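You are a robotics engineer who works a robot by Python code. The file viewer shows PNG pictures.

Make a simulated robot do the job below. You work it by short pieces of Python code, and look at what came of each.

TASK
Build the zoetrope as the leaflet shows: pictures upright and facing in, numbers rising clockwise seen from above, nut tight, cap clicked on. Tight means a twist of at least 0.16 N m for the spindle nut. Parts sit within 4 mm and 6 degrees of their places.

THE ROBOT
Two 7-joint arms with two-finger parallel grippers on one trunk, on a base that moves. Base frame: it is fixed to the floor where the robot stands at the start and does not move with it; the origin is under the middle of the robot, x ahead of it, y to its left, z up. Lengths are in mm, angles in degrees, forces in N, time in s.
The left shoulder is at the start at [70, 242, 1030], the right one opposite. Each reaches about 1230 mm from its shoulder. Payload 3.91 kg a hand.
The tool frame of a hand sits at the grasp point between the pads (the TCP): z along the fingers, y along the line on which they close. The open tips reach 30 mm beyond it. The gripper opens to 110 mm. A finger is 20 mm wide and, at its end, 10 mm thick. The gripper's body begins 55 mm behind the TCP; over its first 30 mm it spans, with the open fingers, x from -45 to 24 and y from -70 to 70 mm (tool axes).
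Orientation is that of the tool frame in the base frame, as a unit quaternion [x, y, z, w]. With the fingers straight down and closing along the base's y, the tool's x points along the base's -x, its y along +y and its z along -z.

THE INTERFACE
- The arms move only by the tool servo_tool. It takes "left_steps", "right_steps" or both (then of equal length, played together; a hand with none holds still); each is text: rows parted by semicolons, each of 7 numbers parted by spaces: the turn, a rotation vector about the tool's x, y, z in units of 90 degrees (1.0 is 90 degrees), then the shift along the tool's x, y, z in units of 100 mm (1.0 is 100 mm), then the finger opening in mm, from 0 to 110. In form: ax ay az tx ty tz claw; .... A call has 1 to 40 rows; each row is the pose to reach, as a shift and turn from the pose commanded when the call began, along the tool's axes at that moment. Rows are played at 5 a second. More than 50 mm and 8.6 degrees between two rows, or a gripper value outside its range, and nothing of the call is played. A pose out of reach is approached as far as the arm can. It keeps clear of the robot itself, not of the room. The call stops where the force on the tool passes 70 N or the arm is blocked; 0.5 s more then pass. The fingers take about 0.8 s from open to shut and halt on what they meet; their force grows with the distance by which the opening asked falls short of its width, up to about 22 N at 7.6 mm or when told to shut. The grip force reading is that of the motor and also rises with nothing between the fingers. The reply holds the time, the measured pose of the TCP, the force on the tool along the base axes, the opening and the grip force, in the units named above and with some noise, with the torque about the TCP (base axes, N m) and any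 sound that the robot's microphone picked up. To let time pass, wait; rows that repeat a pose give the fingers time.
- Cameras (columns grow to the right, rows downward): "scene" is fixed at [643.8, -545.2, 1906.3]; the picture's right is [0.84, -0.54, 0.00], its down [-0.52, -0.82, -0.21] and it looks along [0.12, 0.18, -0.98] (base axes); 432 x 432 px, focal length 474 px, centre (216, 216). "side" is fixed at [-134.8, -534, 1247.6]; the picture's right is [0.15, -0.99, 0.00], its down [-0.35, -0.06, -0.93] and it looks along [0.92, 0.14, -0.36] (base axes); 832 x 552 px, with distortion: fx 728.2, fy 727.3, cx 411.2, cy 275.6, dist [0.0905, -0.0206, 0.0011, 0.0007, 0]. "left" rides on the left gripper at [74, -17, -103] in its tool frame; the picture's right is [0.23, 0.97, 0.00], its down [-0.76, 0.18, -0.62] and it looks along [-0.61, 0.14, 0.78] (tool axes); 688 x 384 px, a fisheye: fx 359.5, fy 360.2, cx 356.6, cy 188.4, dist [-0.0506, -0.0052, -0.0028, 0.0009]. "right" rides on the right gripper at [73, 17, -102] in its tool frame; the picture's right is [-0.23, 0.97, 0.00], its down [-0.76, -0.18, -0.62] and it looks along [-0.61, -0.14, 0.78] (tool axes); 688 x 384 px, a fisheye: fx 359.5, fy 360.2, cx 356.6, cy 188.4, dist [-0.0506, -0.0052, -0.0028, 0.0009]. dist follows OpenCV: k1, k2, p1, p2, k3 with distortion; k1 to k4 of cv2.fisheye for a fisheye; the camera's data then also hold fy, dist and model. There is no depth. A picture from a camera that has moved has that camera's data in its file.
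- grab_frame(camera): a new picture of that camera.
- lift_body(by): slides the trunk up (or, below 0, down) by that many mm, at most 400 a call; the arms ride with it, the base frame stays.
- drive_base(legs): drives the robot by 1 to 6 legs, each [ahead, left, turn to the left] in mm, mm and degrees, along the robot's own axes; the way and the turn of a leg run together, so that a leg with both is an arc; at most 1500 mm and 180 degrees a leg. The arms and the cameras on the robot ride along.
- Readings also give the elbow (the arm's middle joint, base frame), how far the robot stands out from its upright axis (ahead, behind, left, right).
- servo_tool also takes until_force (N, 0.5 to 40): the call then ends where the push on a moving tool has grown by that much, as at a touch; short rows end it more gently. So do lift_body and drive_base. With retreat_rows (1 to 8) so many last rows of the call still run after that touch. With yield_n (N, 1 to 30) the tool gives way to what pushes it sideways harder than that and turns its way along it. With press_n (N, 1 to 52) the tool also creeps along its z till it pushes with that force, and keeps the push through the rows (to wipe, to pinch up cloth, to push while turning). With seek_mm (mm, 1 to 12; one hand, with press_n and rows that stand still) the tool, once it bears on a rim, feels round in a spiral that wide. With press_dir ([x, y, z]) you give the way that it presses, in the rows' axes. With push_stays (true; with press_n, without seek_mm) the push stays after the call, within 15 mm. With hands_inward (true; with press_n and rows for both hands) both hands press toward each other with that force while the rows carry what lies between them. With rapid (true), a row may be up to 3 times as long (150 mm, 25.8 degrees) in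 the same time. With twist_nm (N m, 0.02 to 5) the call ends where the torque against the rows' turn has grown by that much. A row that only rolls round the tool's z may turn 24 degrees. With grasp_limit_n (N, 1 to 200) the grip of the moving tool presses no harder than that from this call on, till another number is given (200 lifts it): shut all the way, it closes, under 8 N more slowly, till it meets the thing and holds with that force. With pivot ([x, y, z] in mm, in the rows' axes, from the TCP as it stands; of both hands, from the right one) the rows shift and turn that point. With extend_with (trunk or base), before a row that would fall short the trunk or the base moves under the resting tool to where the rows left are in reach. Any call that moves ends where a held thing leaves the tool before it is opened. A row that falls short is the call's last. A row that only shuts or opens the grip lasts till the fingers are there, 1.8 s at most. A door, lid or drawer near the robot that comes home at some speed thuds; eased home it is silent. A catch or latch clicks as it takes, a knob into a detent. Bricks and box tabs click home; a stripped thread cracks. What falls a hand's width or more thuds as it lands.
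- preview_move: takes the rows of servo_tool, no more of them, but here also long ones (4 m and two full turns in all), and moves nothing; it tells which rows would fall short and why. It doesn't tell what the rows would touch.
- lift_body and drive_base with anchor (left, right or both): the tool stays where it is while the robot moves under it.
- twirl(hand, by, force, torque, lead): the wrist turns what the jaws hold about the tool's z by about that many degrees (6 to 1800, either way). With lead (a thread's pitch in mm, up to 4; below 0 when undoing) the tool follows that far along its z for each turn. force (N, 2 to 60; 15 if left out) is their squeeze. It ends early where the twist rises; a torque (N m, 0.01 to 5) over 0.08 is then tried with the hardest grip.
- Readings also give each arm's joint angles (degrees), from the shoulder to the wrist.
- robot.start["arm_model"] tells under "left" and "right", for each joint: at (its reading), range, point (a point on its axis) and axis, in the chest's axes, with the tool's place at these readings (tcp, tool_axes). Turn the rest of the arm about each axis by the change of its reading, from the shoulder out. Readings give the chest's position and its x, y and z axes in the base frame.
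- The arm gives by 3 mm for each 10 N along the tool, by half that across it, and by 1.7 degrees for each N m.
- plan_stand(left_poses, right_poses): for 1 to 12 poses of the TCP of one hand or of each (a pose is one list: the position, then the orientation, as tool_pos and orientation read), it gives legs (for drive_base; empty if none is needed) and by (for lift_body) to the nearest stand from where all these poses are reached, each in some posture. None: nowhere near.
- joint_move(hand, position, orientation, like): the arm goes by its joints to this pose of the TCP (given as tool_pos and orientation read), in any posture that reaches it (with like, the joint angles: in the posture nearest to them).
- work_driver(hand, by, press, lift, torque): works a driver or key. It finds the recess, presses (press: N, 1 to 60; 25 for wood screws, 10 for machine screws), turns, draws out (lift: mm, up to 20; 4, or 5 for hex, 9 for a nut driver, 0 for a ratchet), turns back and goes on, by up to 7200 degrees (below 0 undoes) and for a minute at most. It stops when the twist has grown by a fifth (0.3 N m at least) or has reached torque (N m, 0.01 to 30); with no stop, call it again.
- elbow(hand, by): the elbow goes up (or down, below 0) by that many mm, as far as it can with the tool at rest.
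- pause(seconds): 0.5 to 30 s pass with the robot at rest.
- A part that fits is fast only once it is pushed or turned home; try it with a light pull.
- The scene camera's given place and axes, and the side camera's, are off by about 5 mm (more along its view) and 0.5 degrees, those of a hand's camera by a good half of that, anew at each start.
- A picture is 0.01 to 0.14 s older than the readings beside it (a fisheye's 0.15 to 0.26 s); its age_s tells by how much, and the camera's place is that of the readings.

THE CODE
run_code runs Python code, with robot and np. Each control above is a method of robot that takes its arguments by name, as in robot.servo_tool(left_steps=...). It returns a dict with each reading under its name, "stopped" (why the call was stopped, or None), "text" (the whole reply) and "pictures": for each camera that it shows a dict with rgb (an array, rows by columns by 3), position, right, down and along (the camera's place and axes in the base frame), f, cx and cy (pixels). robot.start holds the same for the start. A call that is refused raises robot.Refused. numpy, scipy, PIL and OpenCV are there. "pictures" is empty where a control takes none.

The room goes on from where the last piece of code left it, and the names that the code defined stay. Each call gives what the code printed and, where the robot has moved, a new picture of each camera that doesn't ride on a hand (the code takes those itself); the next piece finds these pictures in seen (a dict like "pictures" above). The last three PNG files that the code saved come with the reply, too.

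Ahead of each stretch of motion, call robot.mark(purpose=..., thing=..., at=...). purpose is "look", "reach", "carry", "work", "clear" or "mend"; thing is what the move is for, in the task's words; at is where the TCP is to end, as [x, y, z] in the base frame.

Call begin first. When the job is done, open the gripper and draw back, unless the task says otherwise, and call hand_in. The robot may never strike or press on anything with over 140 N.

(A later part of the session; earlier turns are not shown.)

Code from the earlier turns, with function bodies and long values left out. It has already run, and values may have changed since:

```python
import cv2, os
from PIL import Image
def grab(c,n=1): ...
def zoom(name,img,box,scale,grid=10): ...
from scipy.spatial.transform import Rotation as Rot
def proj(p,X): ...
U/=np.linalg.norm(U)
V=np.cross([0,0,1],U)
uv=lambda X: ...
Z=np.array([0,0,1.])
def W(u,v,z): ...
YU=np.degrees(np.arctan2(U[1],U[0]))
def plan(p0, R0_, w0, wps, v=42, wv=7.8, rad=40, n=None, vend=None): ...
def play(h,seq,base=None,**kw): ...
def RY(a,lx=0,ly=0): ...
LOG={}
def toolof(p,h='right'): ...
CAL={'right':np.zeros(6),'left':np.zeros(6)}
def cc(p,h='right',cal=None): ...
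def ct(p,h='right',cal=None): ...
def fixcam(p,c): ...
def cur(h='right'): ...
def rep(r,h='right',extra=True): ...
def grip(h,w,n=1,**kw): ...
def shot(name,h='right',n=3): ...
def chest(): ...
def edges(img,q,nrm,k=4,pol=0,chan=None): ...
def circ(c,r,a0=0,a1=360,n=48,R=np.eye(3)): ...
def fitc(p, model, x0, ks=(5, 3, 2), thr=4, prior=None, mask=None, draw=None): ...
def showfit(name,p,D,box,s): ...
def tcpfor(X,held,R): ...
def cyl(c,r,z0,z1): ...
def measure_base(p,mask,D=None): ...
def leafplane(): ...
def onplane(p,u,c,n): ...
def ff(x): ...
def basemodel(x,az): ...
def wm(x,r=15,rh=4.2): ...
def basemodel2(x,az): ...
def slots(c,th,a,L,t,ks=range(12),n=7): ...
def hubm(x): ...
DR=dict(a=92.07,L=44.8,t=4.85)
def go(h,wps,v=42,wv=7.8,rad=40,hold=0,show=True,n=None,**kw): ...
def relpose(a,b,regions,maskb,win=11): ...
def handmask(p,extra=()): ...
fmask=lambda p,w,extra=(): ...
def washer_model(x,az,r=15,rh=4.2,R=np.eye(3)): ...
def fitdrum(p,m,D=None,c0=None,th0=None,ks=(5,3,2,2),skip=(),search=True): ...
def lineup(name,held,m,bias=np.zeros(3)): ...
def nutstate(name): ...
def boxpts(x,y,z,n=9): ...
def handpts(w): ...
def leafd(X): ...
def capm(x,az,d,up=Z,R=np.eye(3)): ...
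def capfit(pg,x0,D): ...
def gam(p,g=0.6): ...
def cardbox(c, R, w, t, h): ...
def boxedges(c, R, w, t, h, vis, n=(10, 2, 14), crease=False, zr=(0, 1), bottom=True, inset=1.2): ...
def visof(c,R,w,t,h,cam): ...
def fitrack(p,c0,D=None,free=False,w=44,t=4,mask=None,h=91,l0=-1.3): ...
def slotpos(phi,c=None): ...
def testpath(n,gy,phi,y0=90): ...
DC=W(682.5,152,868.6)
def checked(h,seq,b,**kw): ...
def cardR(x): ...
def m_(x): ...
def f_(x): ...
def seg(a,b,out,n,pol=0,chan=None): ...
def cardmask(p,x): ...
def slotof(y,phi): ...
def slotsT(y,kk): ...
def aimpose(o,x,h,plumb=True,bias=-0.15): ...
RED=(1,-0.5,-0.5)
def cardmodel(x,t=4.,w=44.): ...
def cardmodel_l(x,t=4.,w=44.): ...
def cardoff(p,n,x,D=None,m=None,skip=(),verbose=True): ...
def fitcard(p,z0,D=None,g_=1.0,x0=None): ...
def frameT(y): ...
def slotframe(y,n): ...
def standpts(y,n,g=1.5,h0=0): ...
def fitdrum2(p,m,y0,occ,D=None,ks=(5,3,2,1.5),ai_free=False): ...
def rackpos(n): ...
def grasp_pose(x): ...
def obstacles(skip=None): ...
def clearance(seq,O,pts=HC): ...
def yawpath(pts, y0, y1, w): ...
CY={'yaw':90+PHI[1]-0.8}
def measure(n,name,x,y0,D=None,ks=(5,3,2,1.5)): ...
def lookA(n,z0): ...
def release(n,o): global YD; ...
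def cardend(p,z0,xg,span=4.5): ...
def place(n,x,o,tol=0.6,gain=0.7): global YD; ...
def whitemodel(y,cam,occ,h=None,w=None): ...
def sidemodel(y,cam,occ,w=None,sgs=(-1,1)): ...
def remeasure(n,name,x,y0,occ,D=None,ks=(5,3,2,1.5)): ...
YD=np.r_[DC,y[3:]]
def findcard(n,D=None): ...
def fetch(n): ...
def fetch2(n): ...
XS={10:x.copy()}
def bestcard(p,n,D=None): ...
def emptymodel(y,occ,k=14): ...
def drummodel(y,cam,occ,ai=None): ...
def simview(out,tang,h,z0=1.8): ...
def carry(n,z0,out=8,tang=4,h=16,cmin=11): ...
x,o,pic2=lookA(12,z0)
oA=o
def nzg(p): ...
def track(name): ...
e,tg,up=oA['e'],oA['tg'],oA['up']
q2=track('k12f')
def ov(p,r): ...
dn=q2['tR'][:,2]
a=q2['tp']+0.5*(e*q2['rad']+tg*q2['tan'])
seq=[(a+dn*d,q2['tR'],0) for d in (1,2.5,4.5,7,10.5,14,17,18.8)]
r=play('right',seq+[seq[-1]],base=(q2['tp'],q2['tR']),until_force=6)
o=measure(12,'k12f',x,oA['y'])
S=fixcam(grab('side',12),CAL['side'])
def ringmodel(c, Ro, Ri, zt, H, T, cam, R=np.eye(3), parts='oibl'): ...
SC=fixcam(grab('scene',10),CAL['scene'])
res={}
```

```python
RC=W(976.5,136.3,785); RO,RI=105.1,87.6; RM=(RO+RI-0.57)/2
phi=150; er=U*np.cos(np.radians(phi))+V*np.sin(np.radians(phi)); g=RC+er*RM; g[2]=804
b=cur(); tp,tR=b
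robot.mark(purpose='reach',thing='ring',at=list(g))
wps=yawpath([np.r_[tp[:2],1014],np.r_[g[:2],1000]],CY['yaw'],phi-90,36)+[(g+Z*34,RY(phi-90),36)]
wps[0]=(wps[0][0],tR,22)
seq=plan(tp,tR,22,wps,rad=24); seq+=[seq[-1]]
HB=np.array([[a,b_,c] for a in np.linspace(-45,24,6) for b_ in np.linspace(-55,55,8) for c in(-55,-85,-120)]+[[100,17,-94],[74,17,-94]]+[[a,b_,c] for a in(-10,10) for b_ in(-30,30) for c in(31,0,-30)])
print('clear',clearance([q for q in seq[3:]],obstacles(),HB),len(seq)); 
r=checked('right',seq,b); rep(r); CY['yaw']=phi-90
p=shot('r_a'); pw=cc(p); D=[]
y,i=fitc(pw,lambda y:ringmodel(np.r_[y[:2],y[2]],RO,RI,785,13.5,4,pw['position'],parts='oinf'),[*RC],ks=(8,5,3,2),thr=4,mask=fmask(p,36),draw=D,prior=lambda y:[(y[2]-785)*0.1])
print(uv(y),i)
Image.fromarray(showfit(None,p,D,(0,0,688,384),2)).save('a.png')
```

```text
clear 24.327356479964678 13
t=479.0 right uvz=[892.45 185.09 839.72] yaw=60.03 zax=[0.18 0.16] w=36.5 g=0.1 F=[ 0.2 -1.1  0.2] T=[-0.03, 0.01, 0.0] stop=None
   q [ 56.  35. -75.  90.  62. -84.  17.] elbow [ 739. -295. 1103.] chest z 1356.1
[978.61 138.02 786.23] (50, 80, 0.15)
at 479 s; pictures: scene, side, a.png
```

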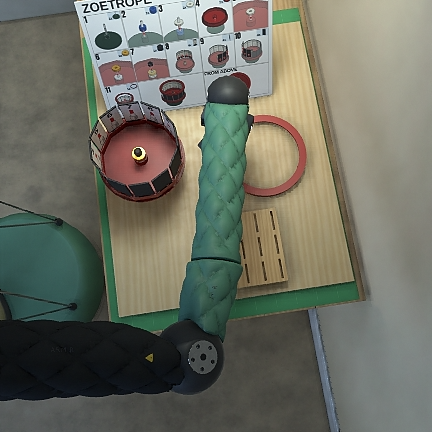

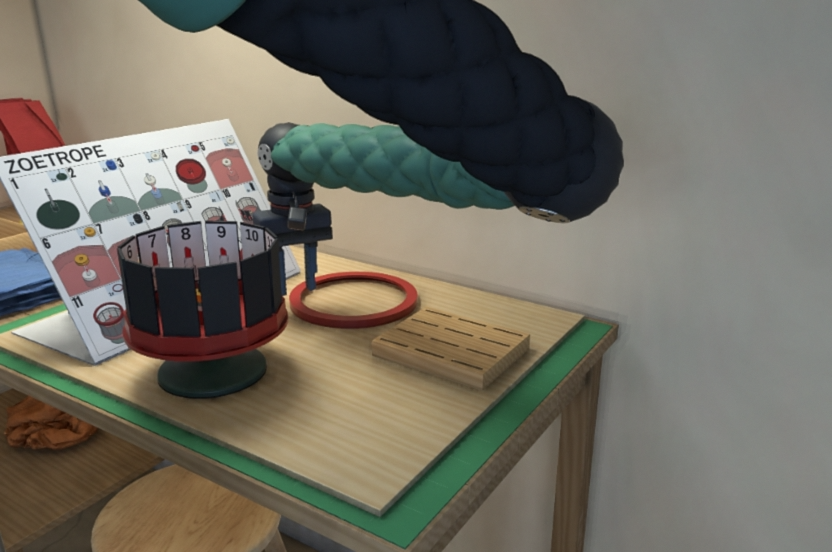

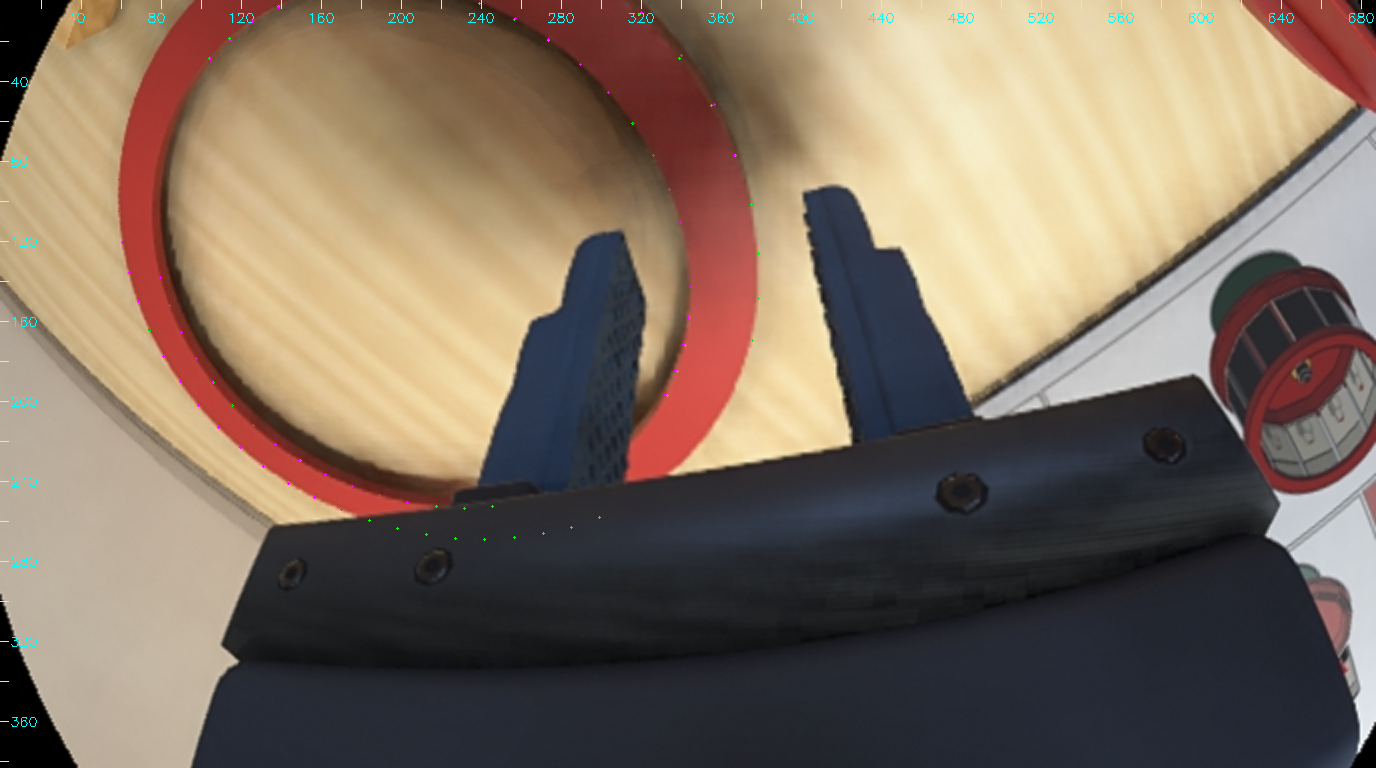

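```python
def ringall(c,Ro,Ri,cam,R=np.eye(3),n=72):
    # top-face edges all round; the polarity depends on whether the wall beside the edge is seen
    M=[]
    for r_,sg in((Ro,1),(Ri,-1)):
        X,t,e_=circ(c,r_,0,360-360/n,n,R); wall=((cam-X)*e_).sum(1)*sg/np.abs((cam-X)@R[:,2])
        k=wall<-0.03; M.append((X[k],t[k],e_[k]*sg,-1,RED))
        k=wall>0.35;  M.append((X[k],t[k],e_[k]*sg,-1,(1,0,0)))
    return M
def ringfix(c0,cam,R0=np.eye(3),n=72):
    # fixed selection of points, so that the model keeps its length during a fit
    sel=[]
    for r_,sg in((RO,1),(RI,-1)):
        X,t,e_=circ(c0,r_,0,360-360/n,n,R0); wall=((cam-X)*e_).sum(1)*sg/np.abs((cam-X)@R0[:,2]); sel.append((wall<-0.03,wall>0.35))
    def mod(c,R,Ro=None,Ri=None):
        M=[]
        for (r_,sg),(k1,k2) in zip(((Ro or RO,1),(Ri or RI,-1)),sel):
            X,t,e_=circ(c,r_,0,360-360/n,n,R)
            if k1.any(): M.append((X[k1],t[k1],e_[k1]*sg,-1,RED))
            if k2.any(): M.append((X[k2],t[k2],e_[k2]*sg,-1,(1,0,0)))
        return M
    return mod
mod=ringfix(y,pw['position']); D=[]
for zt in(784,785,786):
    yy,i=fitc(pw,lambda q:mod(np.r_[q[:2],zt],np.eye(3),q[2],q[3]),[*y[:2],RO,RI],ks=(3,2,2),thr=4,mask=fmask(p,36)); print(zt,uv(np.r_[yy[:2],zt]),yy[2:],i)
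zoom('a.png',gam(p)['rgb'],(55,110,235,265),6.5)
SC=fixcam(grab('scene',24),CAL['scene']); S=fixcam(grab('side',12),CAL['side']); LOG['scene_pre']=SC; LOG['side_pre']=S
D=[]
y0=np.r_[DC,YD[3],0,0]
for n in range(1,13):
    o_,e,tg,up=slotframe(y0,n); D.append((proj(SC,[o_+tg*a+up*86 for a in(-22,0,22)]),np.zeros((0,2))))
Image.fromarray(showfit(None,gam(SC),D,(82,95,192,210),9)).save('b.png')
zoom('c.png',gam(S)['rgb'],(105,210,300,370),6)
```

```text
784 [980.57 138.09 784.  ] [106.26  88.91] (75, 115, 0.13)
785 [979.71 138.04 785.  ] [105.59  88.34] (75, 115, 0.13)
786 [978.85 137.99 786.  ] [104.92  87.78] (75, 115, 0.13)
at 479 s; pictures: a.png, b.png, c.png
```

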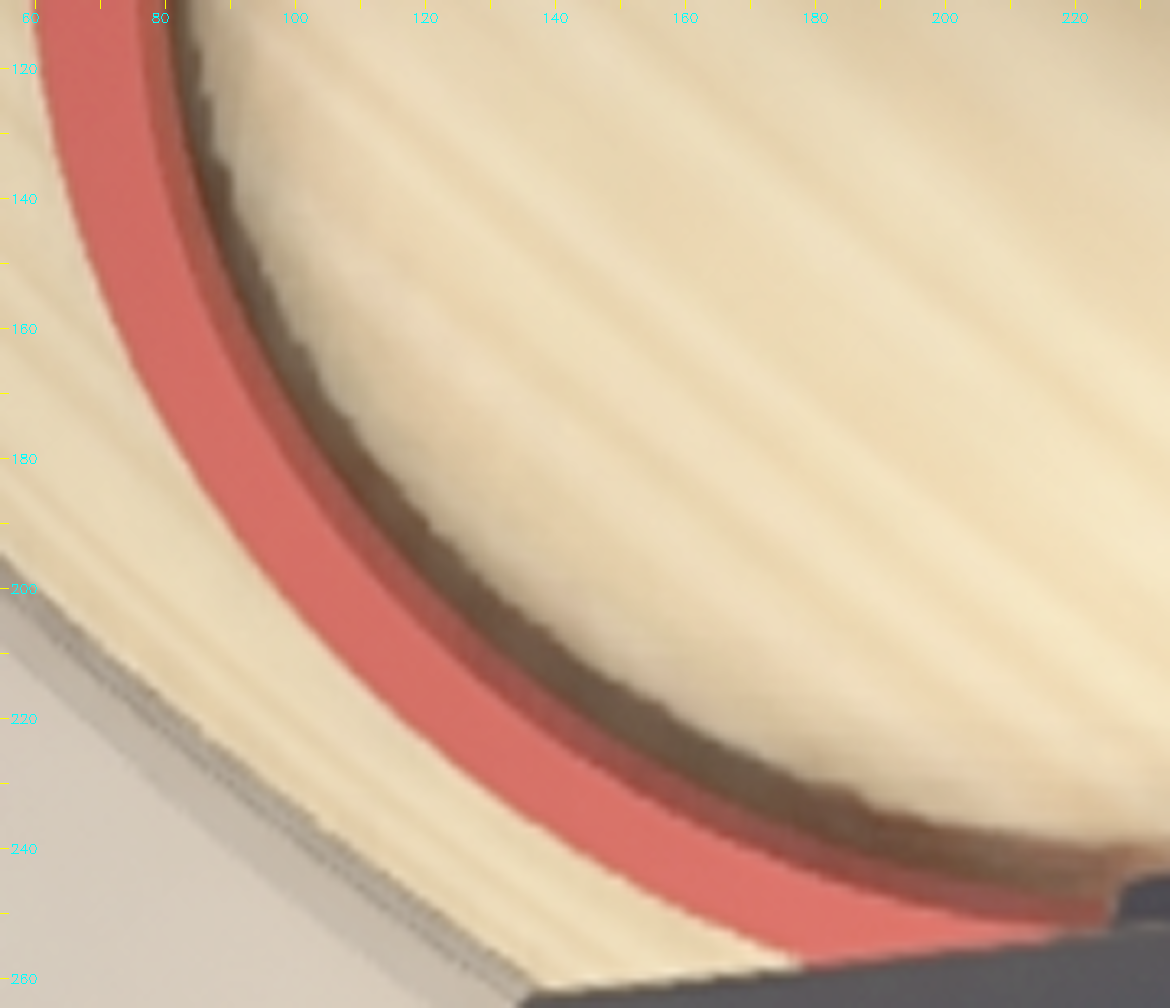

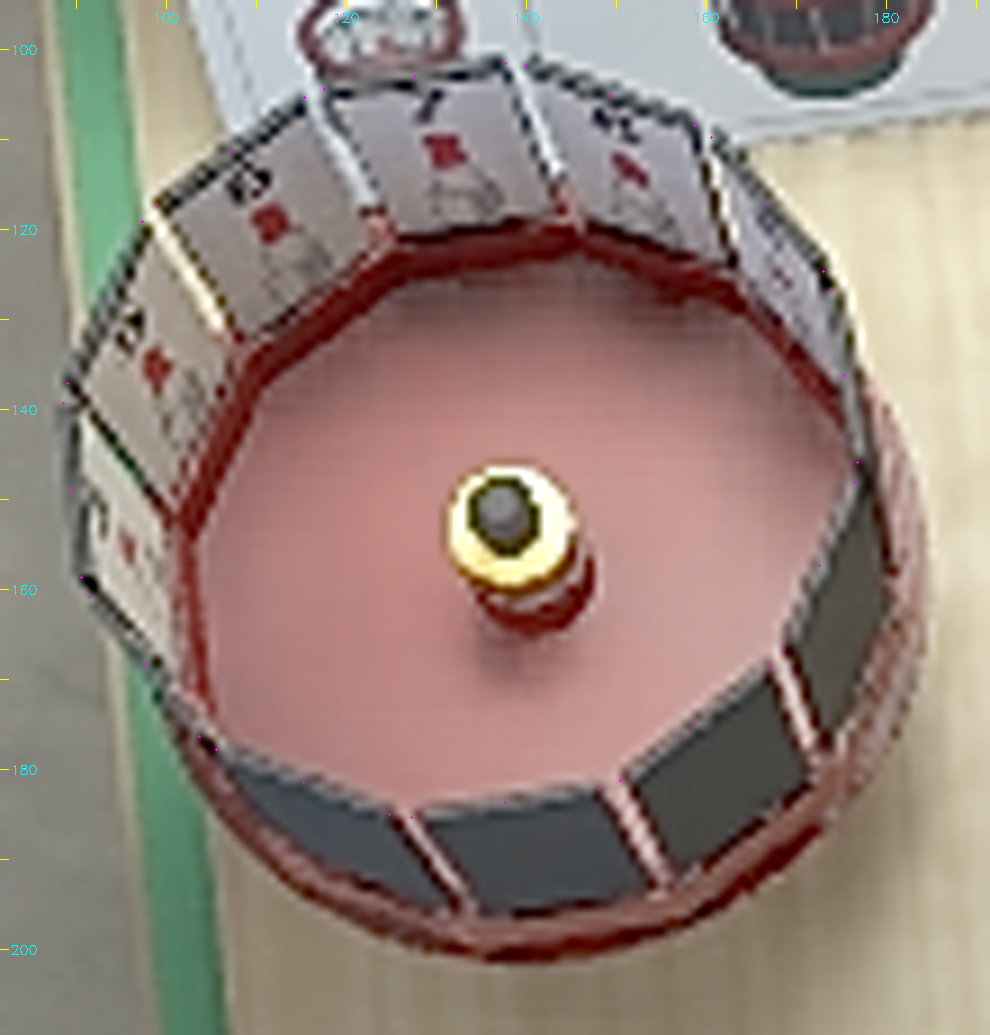

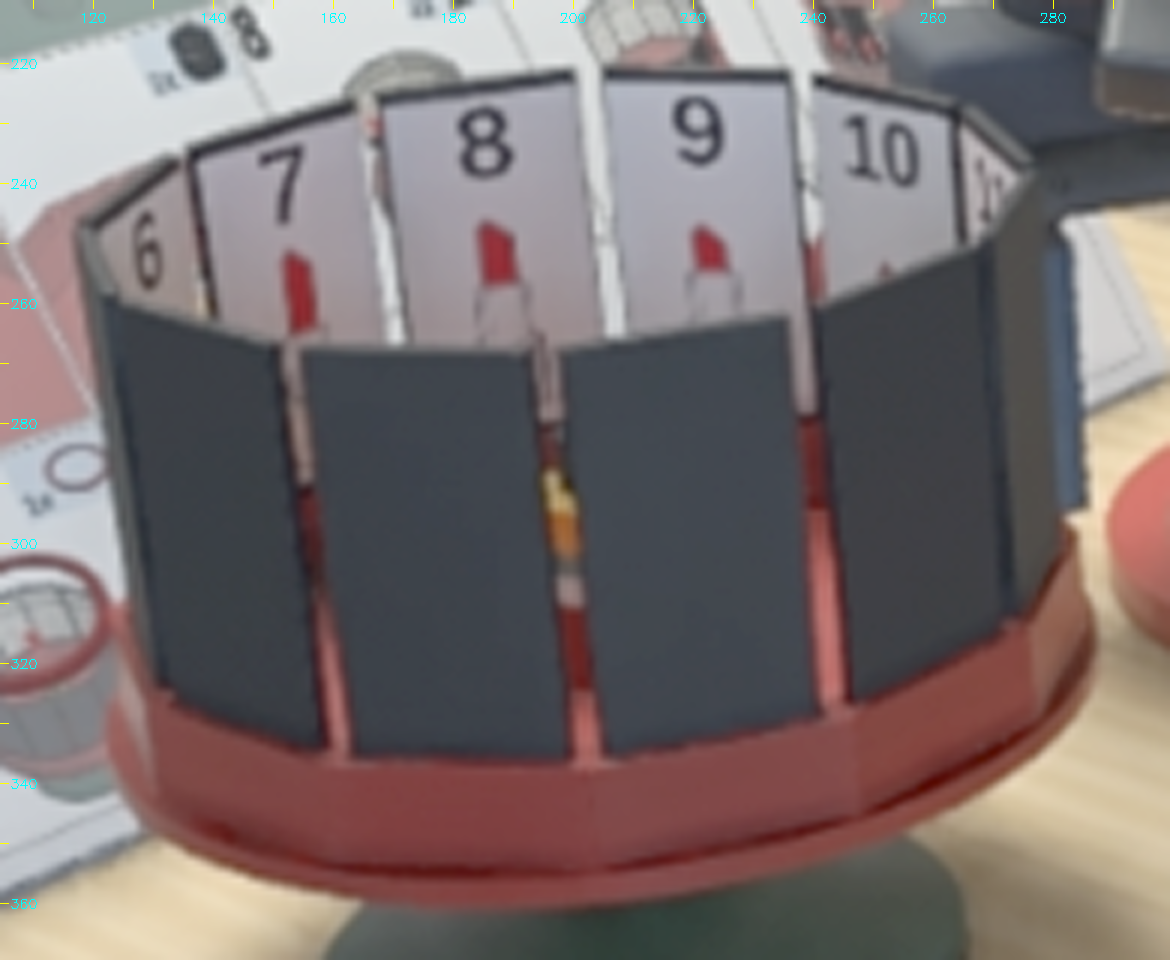

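```python
RO,RI=105.0,87.8; RM=(RO+RI-0.57)/2
tp,tR=toolof(p); c=W(978.9,138.0,786); g=c+er*RM; g[2]=805.0; R=RY(60)
seq=[(np.r_[g[:2],z],R,36) for z in(830,820,811,807,805,805)]
r=play('right',seq,base=(tp,tR),until_force=5); rep(r,extra=False)
p2=shot('r_b'); pw2=cc(p2); mod=ringfix(c,pw2['position'])
yy,i=fitc(pw2,lambda q:mod(q,np.eye(3)),c,ks=(5,3,2),thr=4,mask=fmask(p2,36)); t2,R2=toolof(p2); loc=R2.T@(yy-t2); print('ring centre in tool',loc,i)
if abs(loc[1]+RM)<3 and abs(loc[0])<5:
    r=grip('right',0)
    p3=shot('r_c'); Image.fromarray(gam(p3)['rgb']).save('a.png')
```

```text
t=480.9 right uvz=[894.33 186.22 805.28] yaw=60.12 zax=[0.   0.19] w=36.5 g=0.1 F=[-0.4  1.  -0.5] T=[0.0, -0.01, 0.0] stop=None
ring centre in tool [  1.18 -95.55  21.48] (63, 119, 0.09)
t=481.7 right uvz=[894.26 186.66 805.27] yaw=60.11 zax=[-0.1   0.16] w=17.4 g=22.4 F=[-0.3 -0.1 -0.1] T=[0.05, -0.03, 0.0] stop=None
at 482 s; pictures: scene, side, a.png
```

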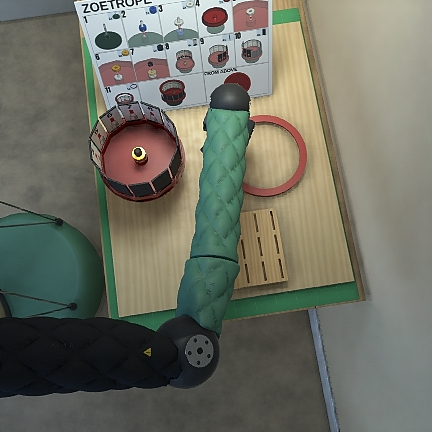

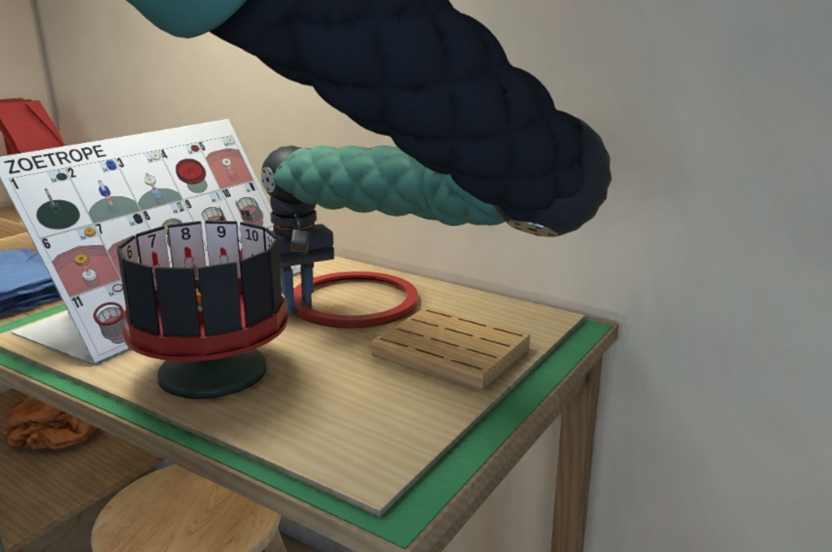

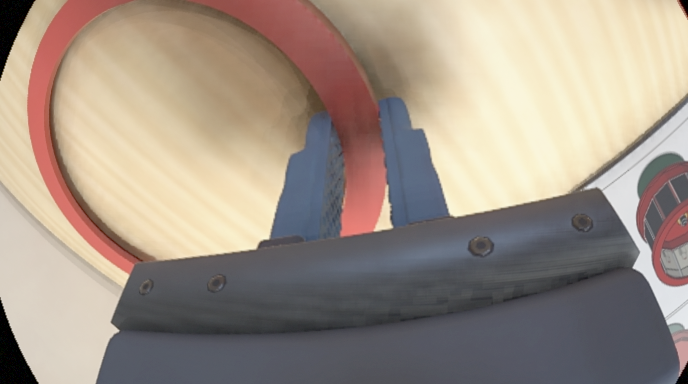

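```python
def ringinhand(p,q0,D=None,ks=(6,3,2),free=False):
    pt=ct(p); R0=Rot.from_rotvec([q0[3],q0[4],0],degrees=True).as_matrix()@np.diag([1,-1,-1.])
    mod=ringfix(q0[:3],pt['position'],R0)
    Rq=lambda q:Rot.from_rotvec([q[3],q[4],0],degrees=True).as_matrix()@np.diag([1,-1,-1.])
    return fitc(pt,lambda q:mod(q[:3],Rq(q)),q0,ks=ks,thr=4,mask=fmask(p,17.4),draw=D)
q0,i=ringinhand(p3,np.r_[loc,0,0]); print('on table',q0,i)
tp,tR=cur()
robot.mark(purpose='carry',thing='ring onto the cards',at=list(DC+er*RM+Z*(86+4+21.5)))
seq=[(tp+Z*d,tR,0) for d in(2,7,16,32,56,86,116,140,150,150)]
r=checked('right',seq,(tp,tR)); rep(r)
p4=shot('r_d'); D=[]; q1,i=ringinhand(p4,q0,D); print('lifted',q1,i)
Image.fromarray(showfit(None,gam(p4),D,(0,0,688,384),2)).save('a.png')
```

```text
on table [  0.57 -96.37  19.59  -0.02  -0.05] (55, 118, 0.06)
t=483.9 right uvz=[895.07 187.54 957.06] yaw=60.11 zax=[-0.07  0.23] w=17.4 g=21.6 F=[ 0.5  0.6 -0.5] T=[0.08, 0.07, -0.04] stop=None
   q [ 61.  37. -72.  96.  67. -92.  19.] elbow [ 758. -304. 1150.] chest z 1355.5
lifted [  0.59 -96.12  19.6    0.09   0.  ] (52, 118, 0.04)
at 484 s; pictures: scene, side, a.png
```

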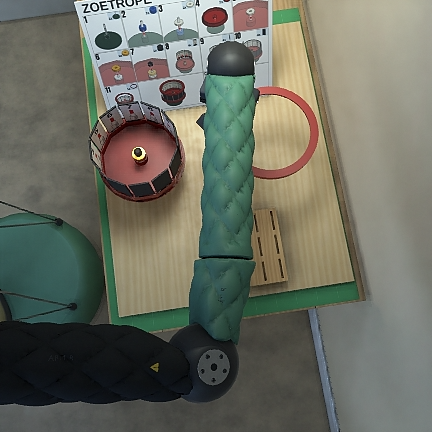

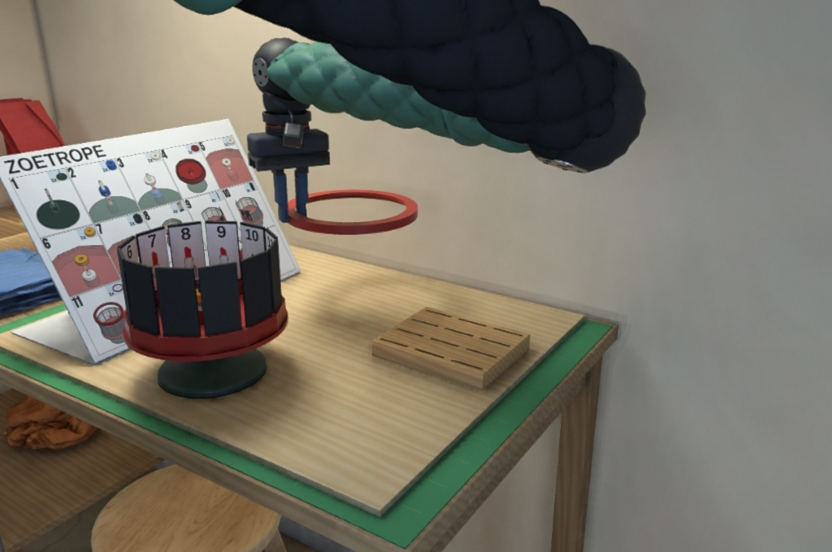

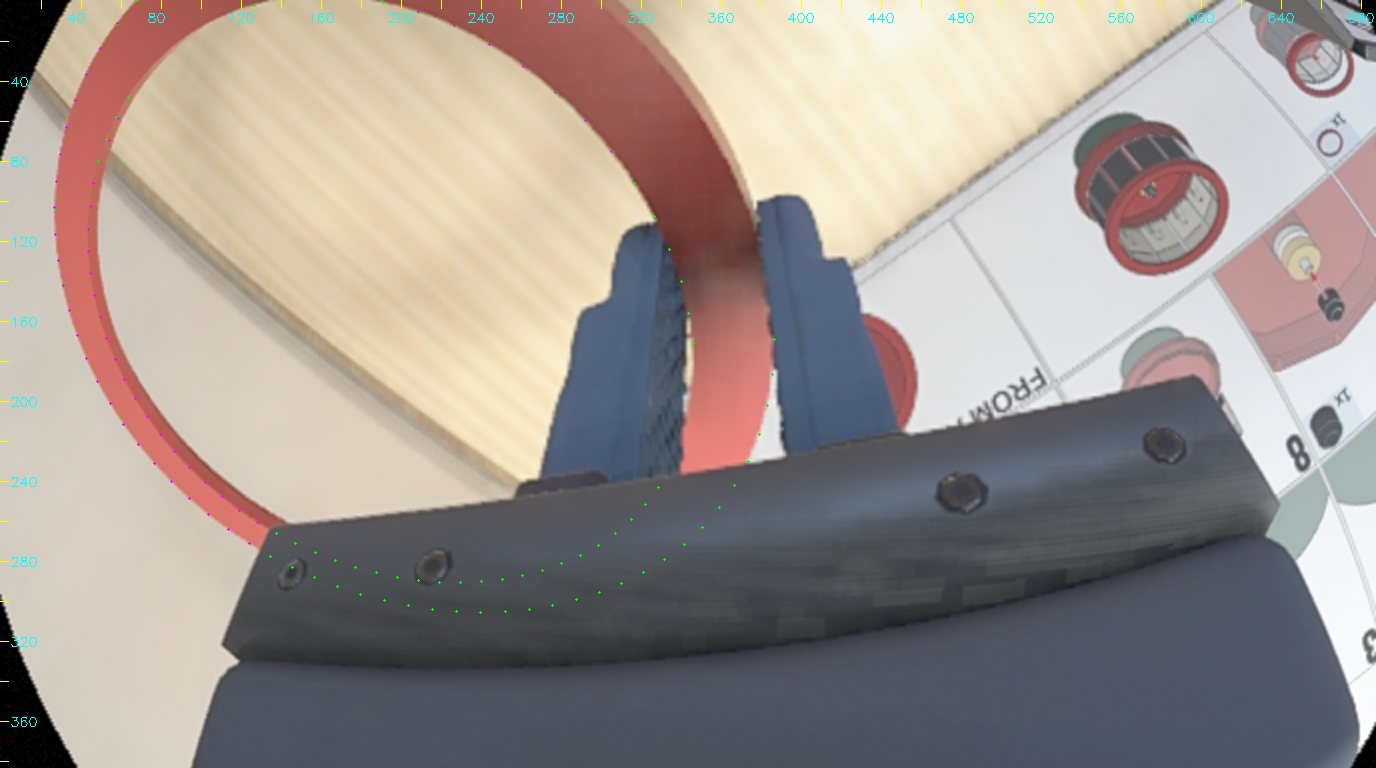

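```python
S=fixcam(grab('side',16),CAL['side']); LOG['side_ring']=S
tp,tR=toolof(p4); c=tp+tR@q1[:3]; D=[]
mod=lambda q:ringmodel(c+[q[0],q[1],q[2]],RO,RI,0,13.5,4,S['position'],parts='oinf')
vd=c-S['position']; vd/=np.linalg.norm(vd)
d,i=fitc(S,mod,[0,0,0],ks=(4,2,2),thr=3,draw=D,prior=lambda q:[np.dot(q,vd)*1.0]); print(uv(d),i); c2=c+d
h,j=fitc(S,lambda q:ringmodel(c2,RO,RI,0,q[0],4,S['position'],parts='b'),[13.5],ks=(2,2),thr=3,draw=D); print('H',h,j)
az=np.degrees(np.arctan2(*(S['position']-c2)[[1,0]]))
def inner(q):
    X,t,e_=circ(c2-Z*h[0],q[0],az+135,az+225,24); return [(X,t,np.tile(-Z,(24,1)),1,(0,1,0))]
rs,j=fitc(S,inner,[101],ks=(2,2),thr=3,draw=D); print('skirt inner radius',rs,j)
Image.fromarray(showfit(None,gam(S),D,(275,180,425,245),8.5)).save('a.png')
zoom('b.png',gam(S)['rgb'],(275,180,425,245),8.5)
zoom('c.png',gam(p4)['rgb'],(500,40,688,160),6.5)
```

```text
[ 0.33 -1.66 -2.85] (75, 80, 0.26)
H [13.28] (16, 16, 0.25)
skirt inner radius [99.66] (24, 24, 0.27)
at 484 s; pictures: a.png, b.png, c.png
```

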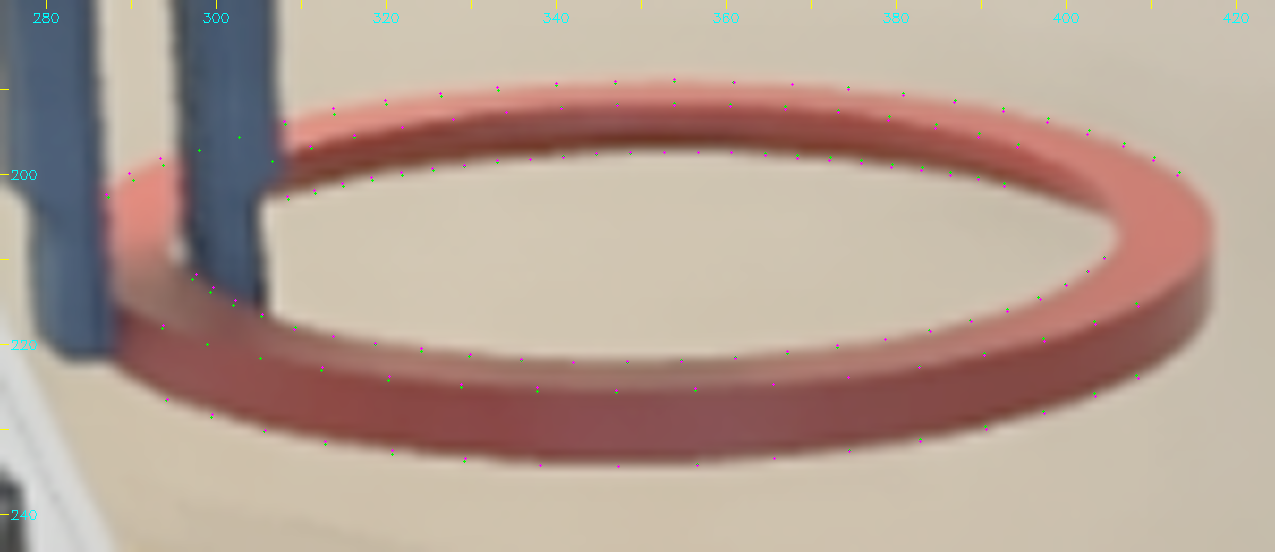

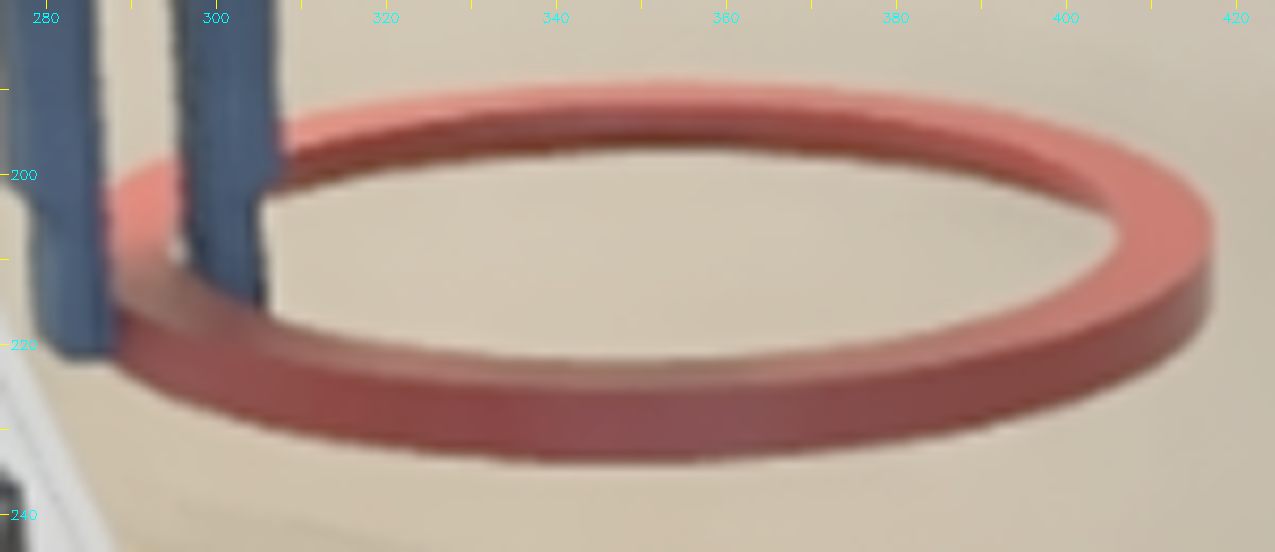

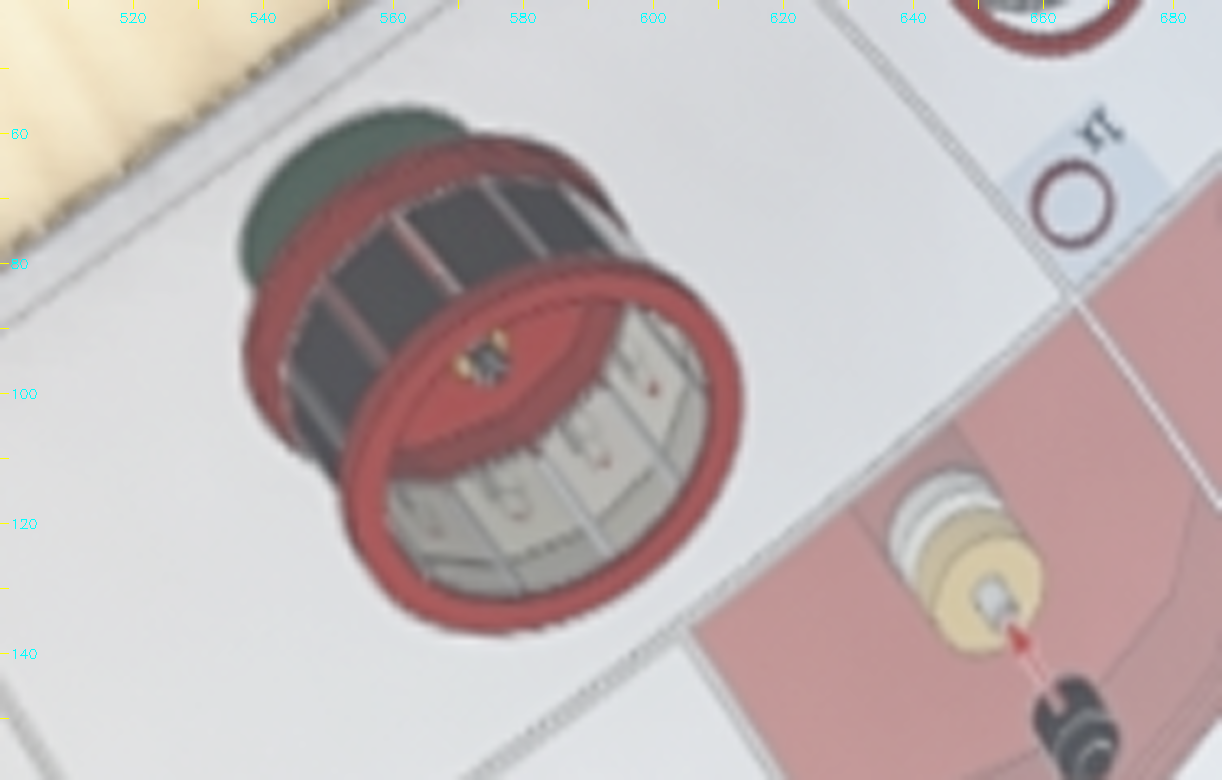

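```python
QR=q1.copy(); HT=85.5
b=cur(); tp,tR=b
R=RY(60); Rr=Rot.from_rotvec([QR[3],QR[4],0],degrees=True).as_matrix(); R=R@Rr.T
t=DC+Z*(HT+13.5+13)-R@QR[:3]
wps=[(np.r_[(tp+(t-tp)*0.08)[:2],1018],R,0),(np.r_[t[:2],1016],R,0),(t,R,0)]
seq=plan(tp,tR,0,wps,v=34,rad=25); seq+=[seq[-1]]*2
RP=np.vstack([circ(QR[:3]+[0,0,dz],r_,n=60)[0] for r_ in(88,105) for dz in(0,13.5)])
print('clearance',clearance(seq,obstacles(),RP),len(seq))
r=checked('right',seq,b); rep(r)
p5=shot('r_e'); D=[]; q2,i=ringinhand(p5,QR,D); print('ring in hand',q2,i)
Image.fromarray(zoom(None,gam(p5)['rgb'],(0,0,440,290),3)).save('a.png')
```

```text
clearance 14.076084092999235 15
t=487.0 right uvz=[600.14 198.33 999.24] yaw=59.97 zax=[-0.1   0.14] w=17.2 g=22.3 F=[-0.3  0.3 -1.4] T=[0.04, 0.05, -0.03] stop=None
   q [ 60.  34. -79. 127.  65. -99.  53.] elbow [ 757. -276. 1125.] chest z 1357.1
ring in hand [  0.41 -94.85  18.88   0.09   0.27] (47, 118, 0.05)
at 487 s; pictures: scene, side, a.png
```

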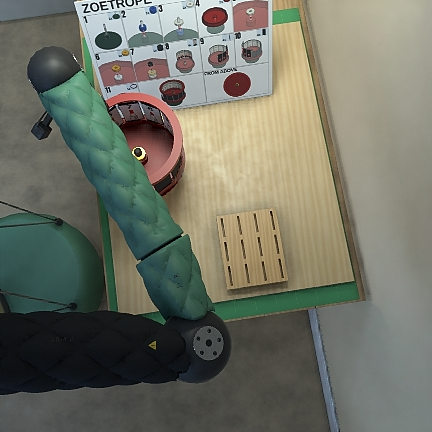

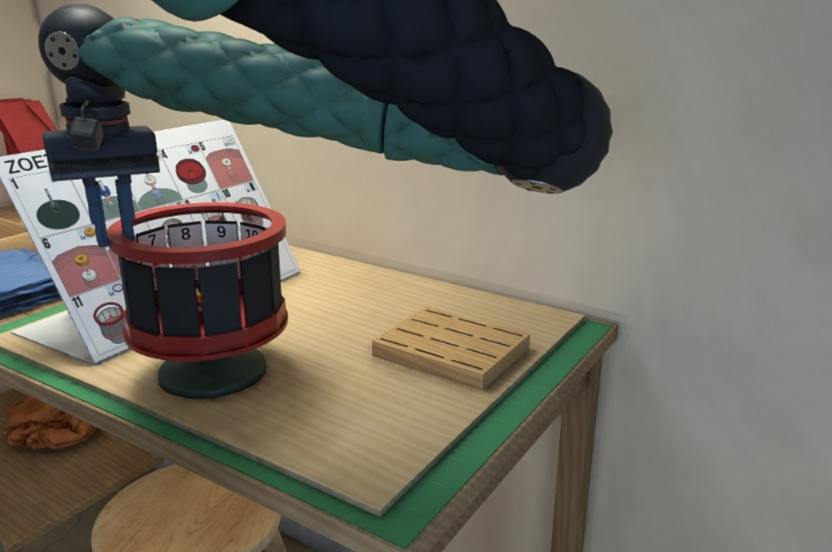

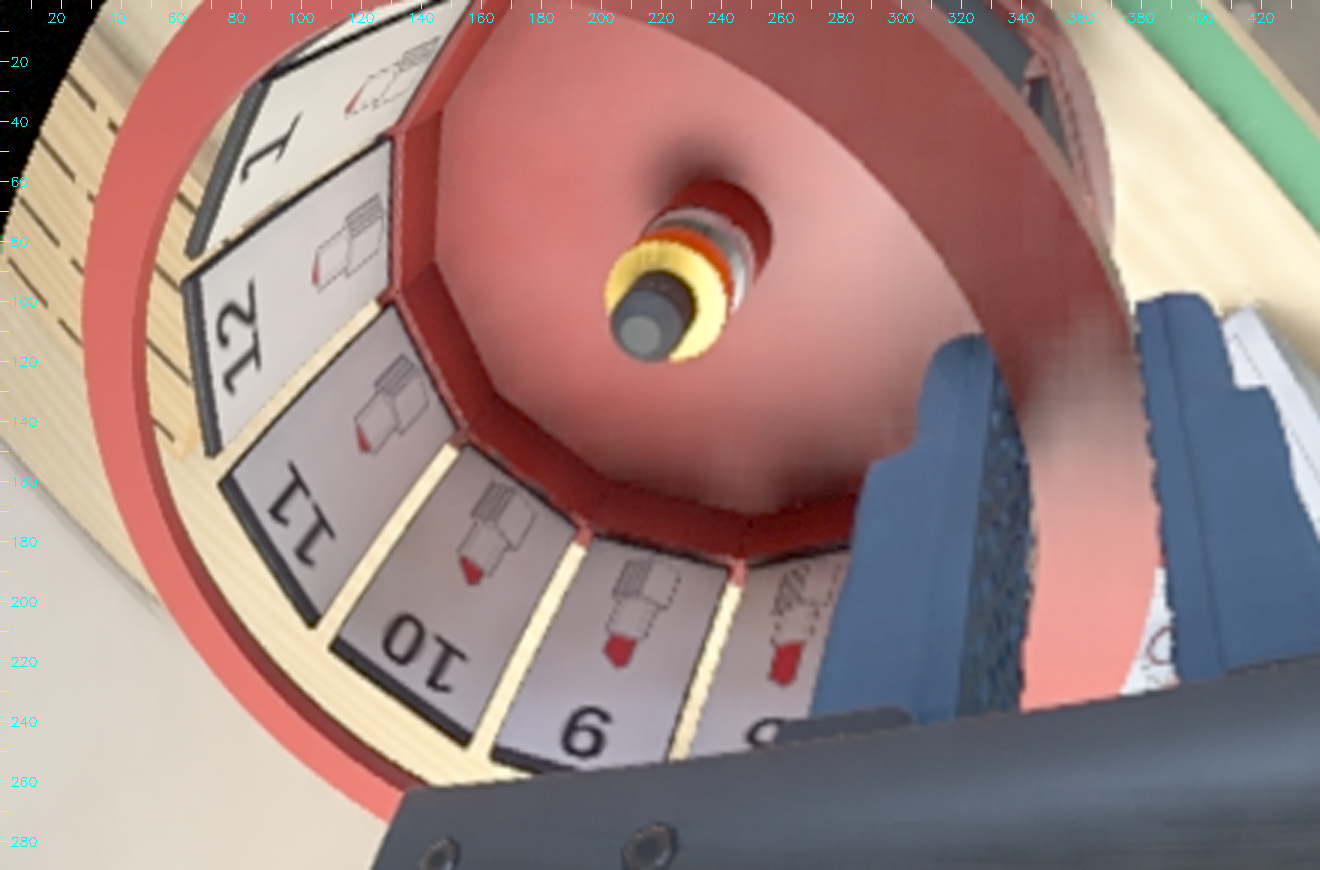

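```python
def ringmask(p,q):
    pt=ct(p); m=fmask(p,17.4); hole=np.zeros_like(m)
    cv2.fillPoly(hole,[proj(pt,circ(q[:3]+[0,0,2.5],RI-3,n=90)[0]).round().astype(np.int32)],1); return m*hole
def ringlook(name,D=None):
    p=shot(name); pw=cc(p); m=ringmask(p,QR); tp,tR=toolof(p); y0=np.r_[DC,YD[3],0,0]
    occ=(8,9,10,11,12,1); cam={n:n in occ for n in range(1,13)}
    def dm(y):
        M=whitemodel(y,cam,occ)
        for n in occ:
            o_,e,s,up=slotframe(y,n); M.append(seg(y[:3]+e*DR['ai']-s*19,y[:3]+e*DR['ai']+s*19,e,7,1,(1,0,0)))
            for sg in(-1,1):
                c=o_-e*2+s*sg*20.9; M.append(seg(c+up*6,c+up*30,-s*sg,4,1,(0,0.5,0.5)))
        return M
    def tops(y,dr=None):
        M=[]
        for j,n in enumerate((9,10,11,12,1)):
            o_,e,s,up=slotframe(y,n); c=o_+up*HT+e*(2+(0 if dr is None else dr[j])); M.append(seg(c-s*18,c+s*18,e,8,1,(0.5,0.5,0)))
        return M
    y,i=fitc(pw,lambda y:dm(y)+tops(y),y0,ks=(4,2,1.5),thr=3,mask=m,draw=D,prior=lambda q:np.r_[q[4:6]*1.0,(q[2]-DC[2])*0.3])
    dr,j=fitc(pw,lambda d:tops(y,d),np.zeros(5),ks=(3,2),thr=4,mask=m,prior=lambda d:d*0.01)
    up=frameT(y)@Z; top=y[:3]+up*HT; rc=tp+tR@QR[:3]; d=top-rc
    print(name,'drum',uv(y[:3]),'th',round(y[3]-YU,2),'axis',np.degrees(uv(up)[:2]),i,'leans',dr.round(1),'| need',uv(d)[:2],'ring top over card tops',round(-d[2],2))
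    return dict(p=p,y=y,d=d,tp=tp,tR=tR)
D=[]; L=ringlook('r_e',D)
pt=ct(L['p']); D.append((np.vstack([proj(pt,circ(QR[:3],r_,n=90)[0]) for r_ in(RO,RI)]),np.zeros((0,2))))
Image.fromarray(showfit(None,gam(L['p']),D,(0,0,440,290),3)).save('a.png')
S=fixcam(grab('side',12),CAL['side']); rc=L['tp']+L['tR']@QR[:3]; D=[]
vd=rc-S['position']; vd/=np.linalg.norm(vd); lat=np.cross(vd,Z); lat/=np.linalg.norm(lat)
D.append((np.vstack([proj(S,circ(rc,RO,n=60)[0]),proj(S,circ(rc-Z*13.5,RO,n=60)[0])]),np.zeros((0,2))))
Image.fromarray(showfit(None,gam(S),D,(90,190,300,370),6)).save('b.png')
```

```text
r_e drum [680.4  151.79 870.77] th -0.02 axis [-0.18  0.3 ] (115, 172, 0.17) leans [-0.7  0.1  0.1  0.1  0.1] | need [-2.9   2.48] ring top over card tops 23.12
at 487 s; pictures: a.png, b.png
```

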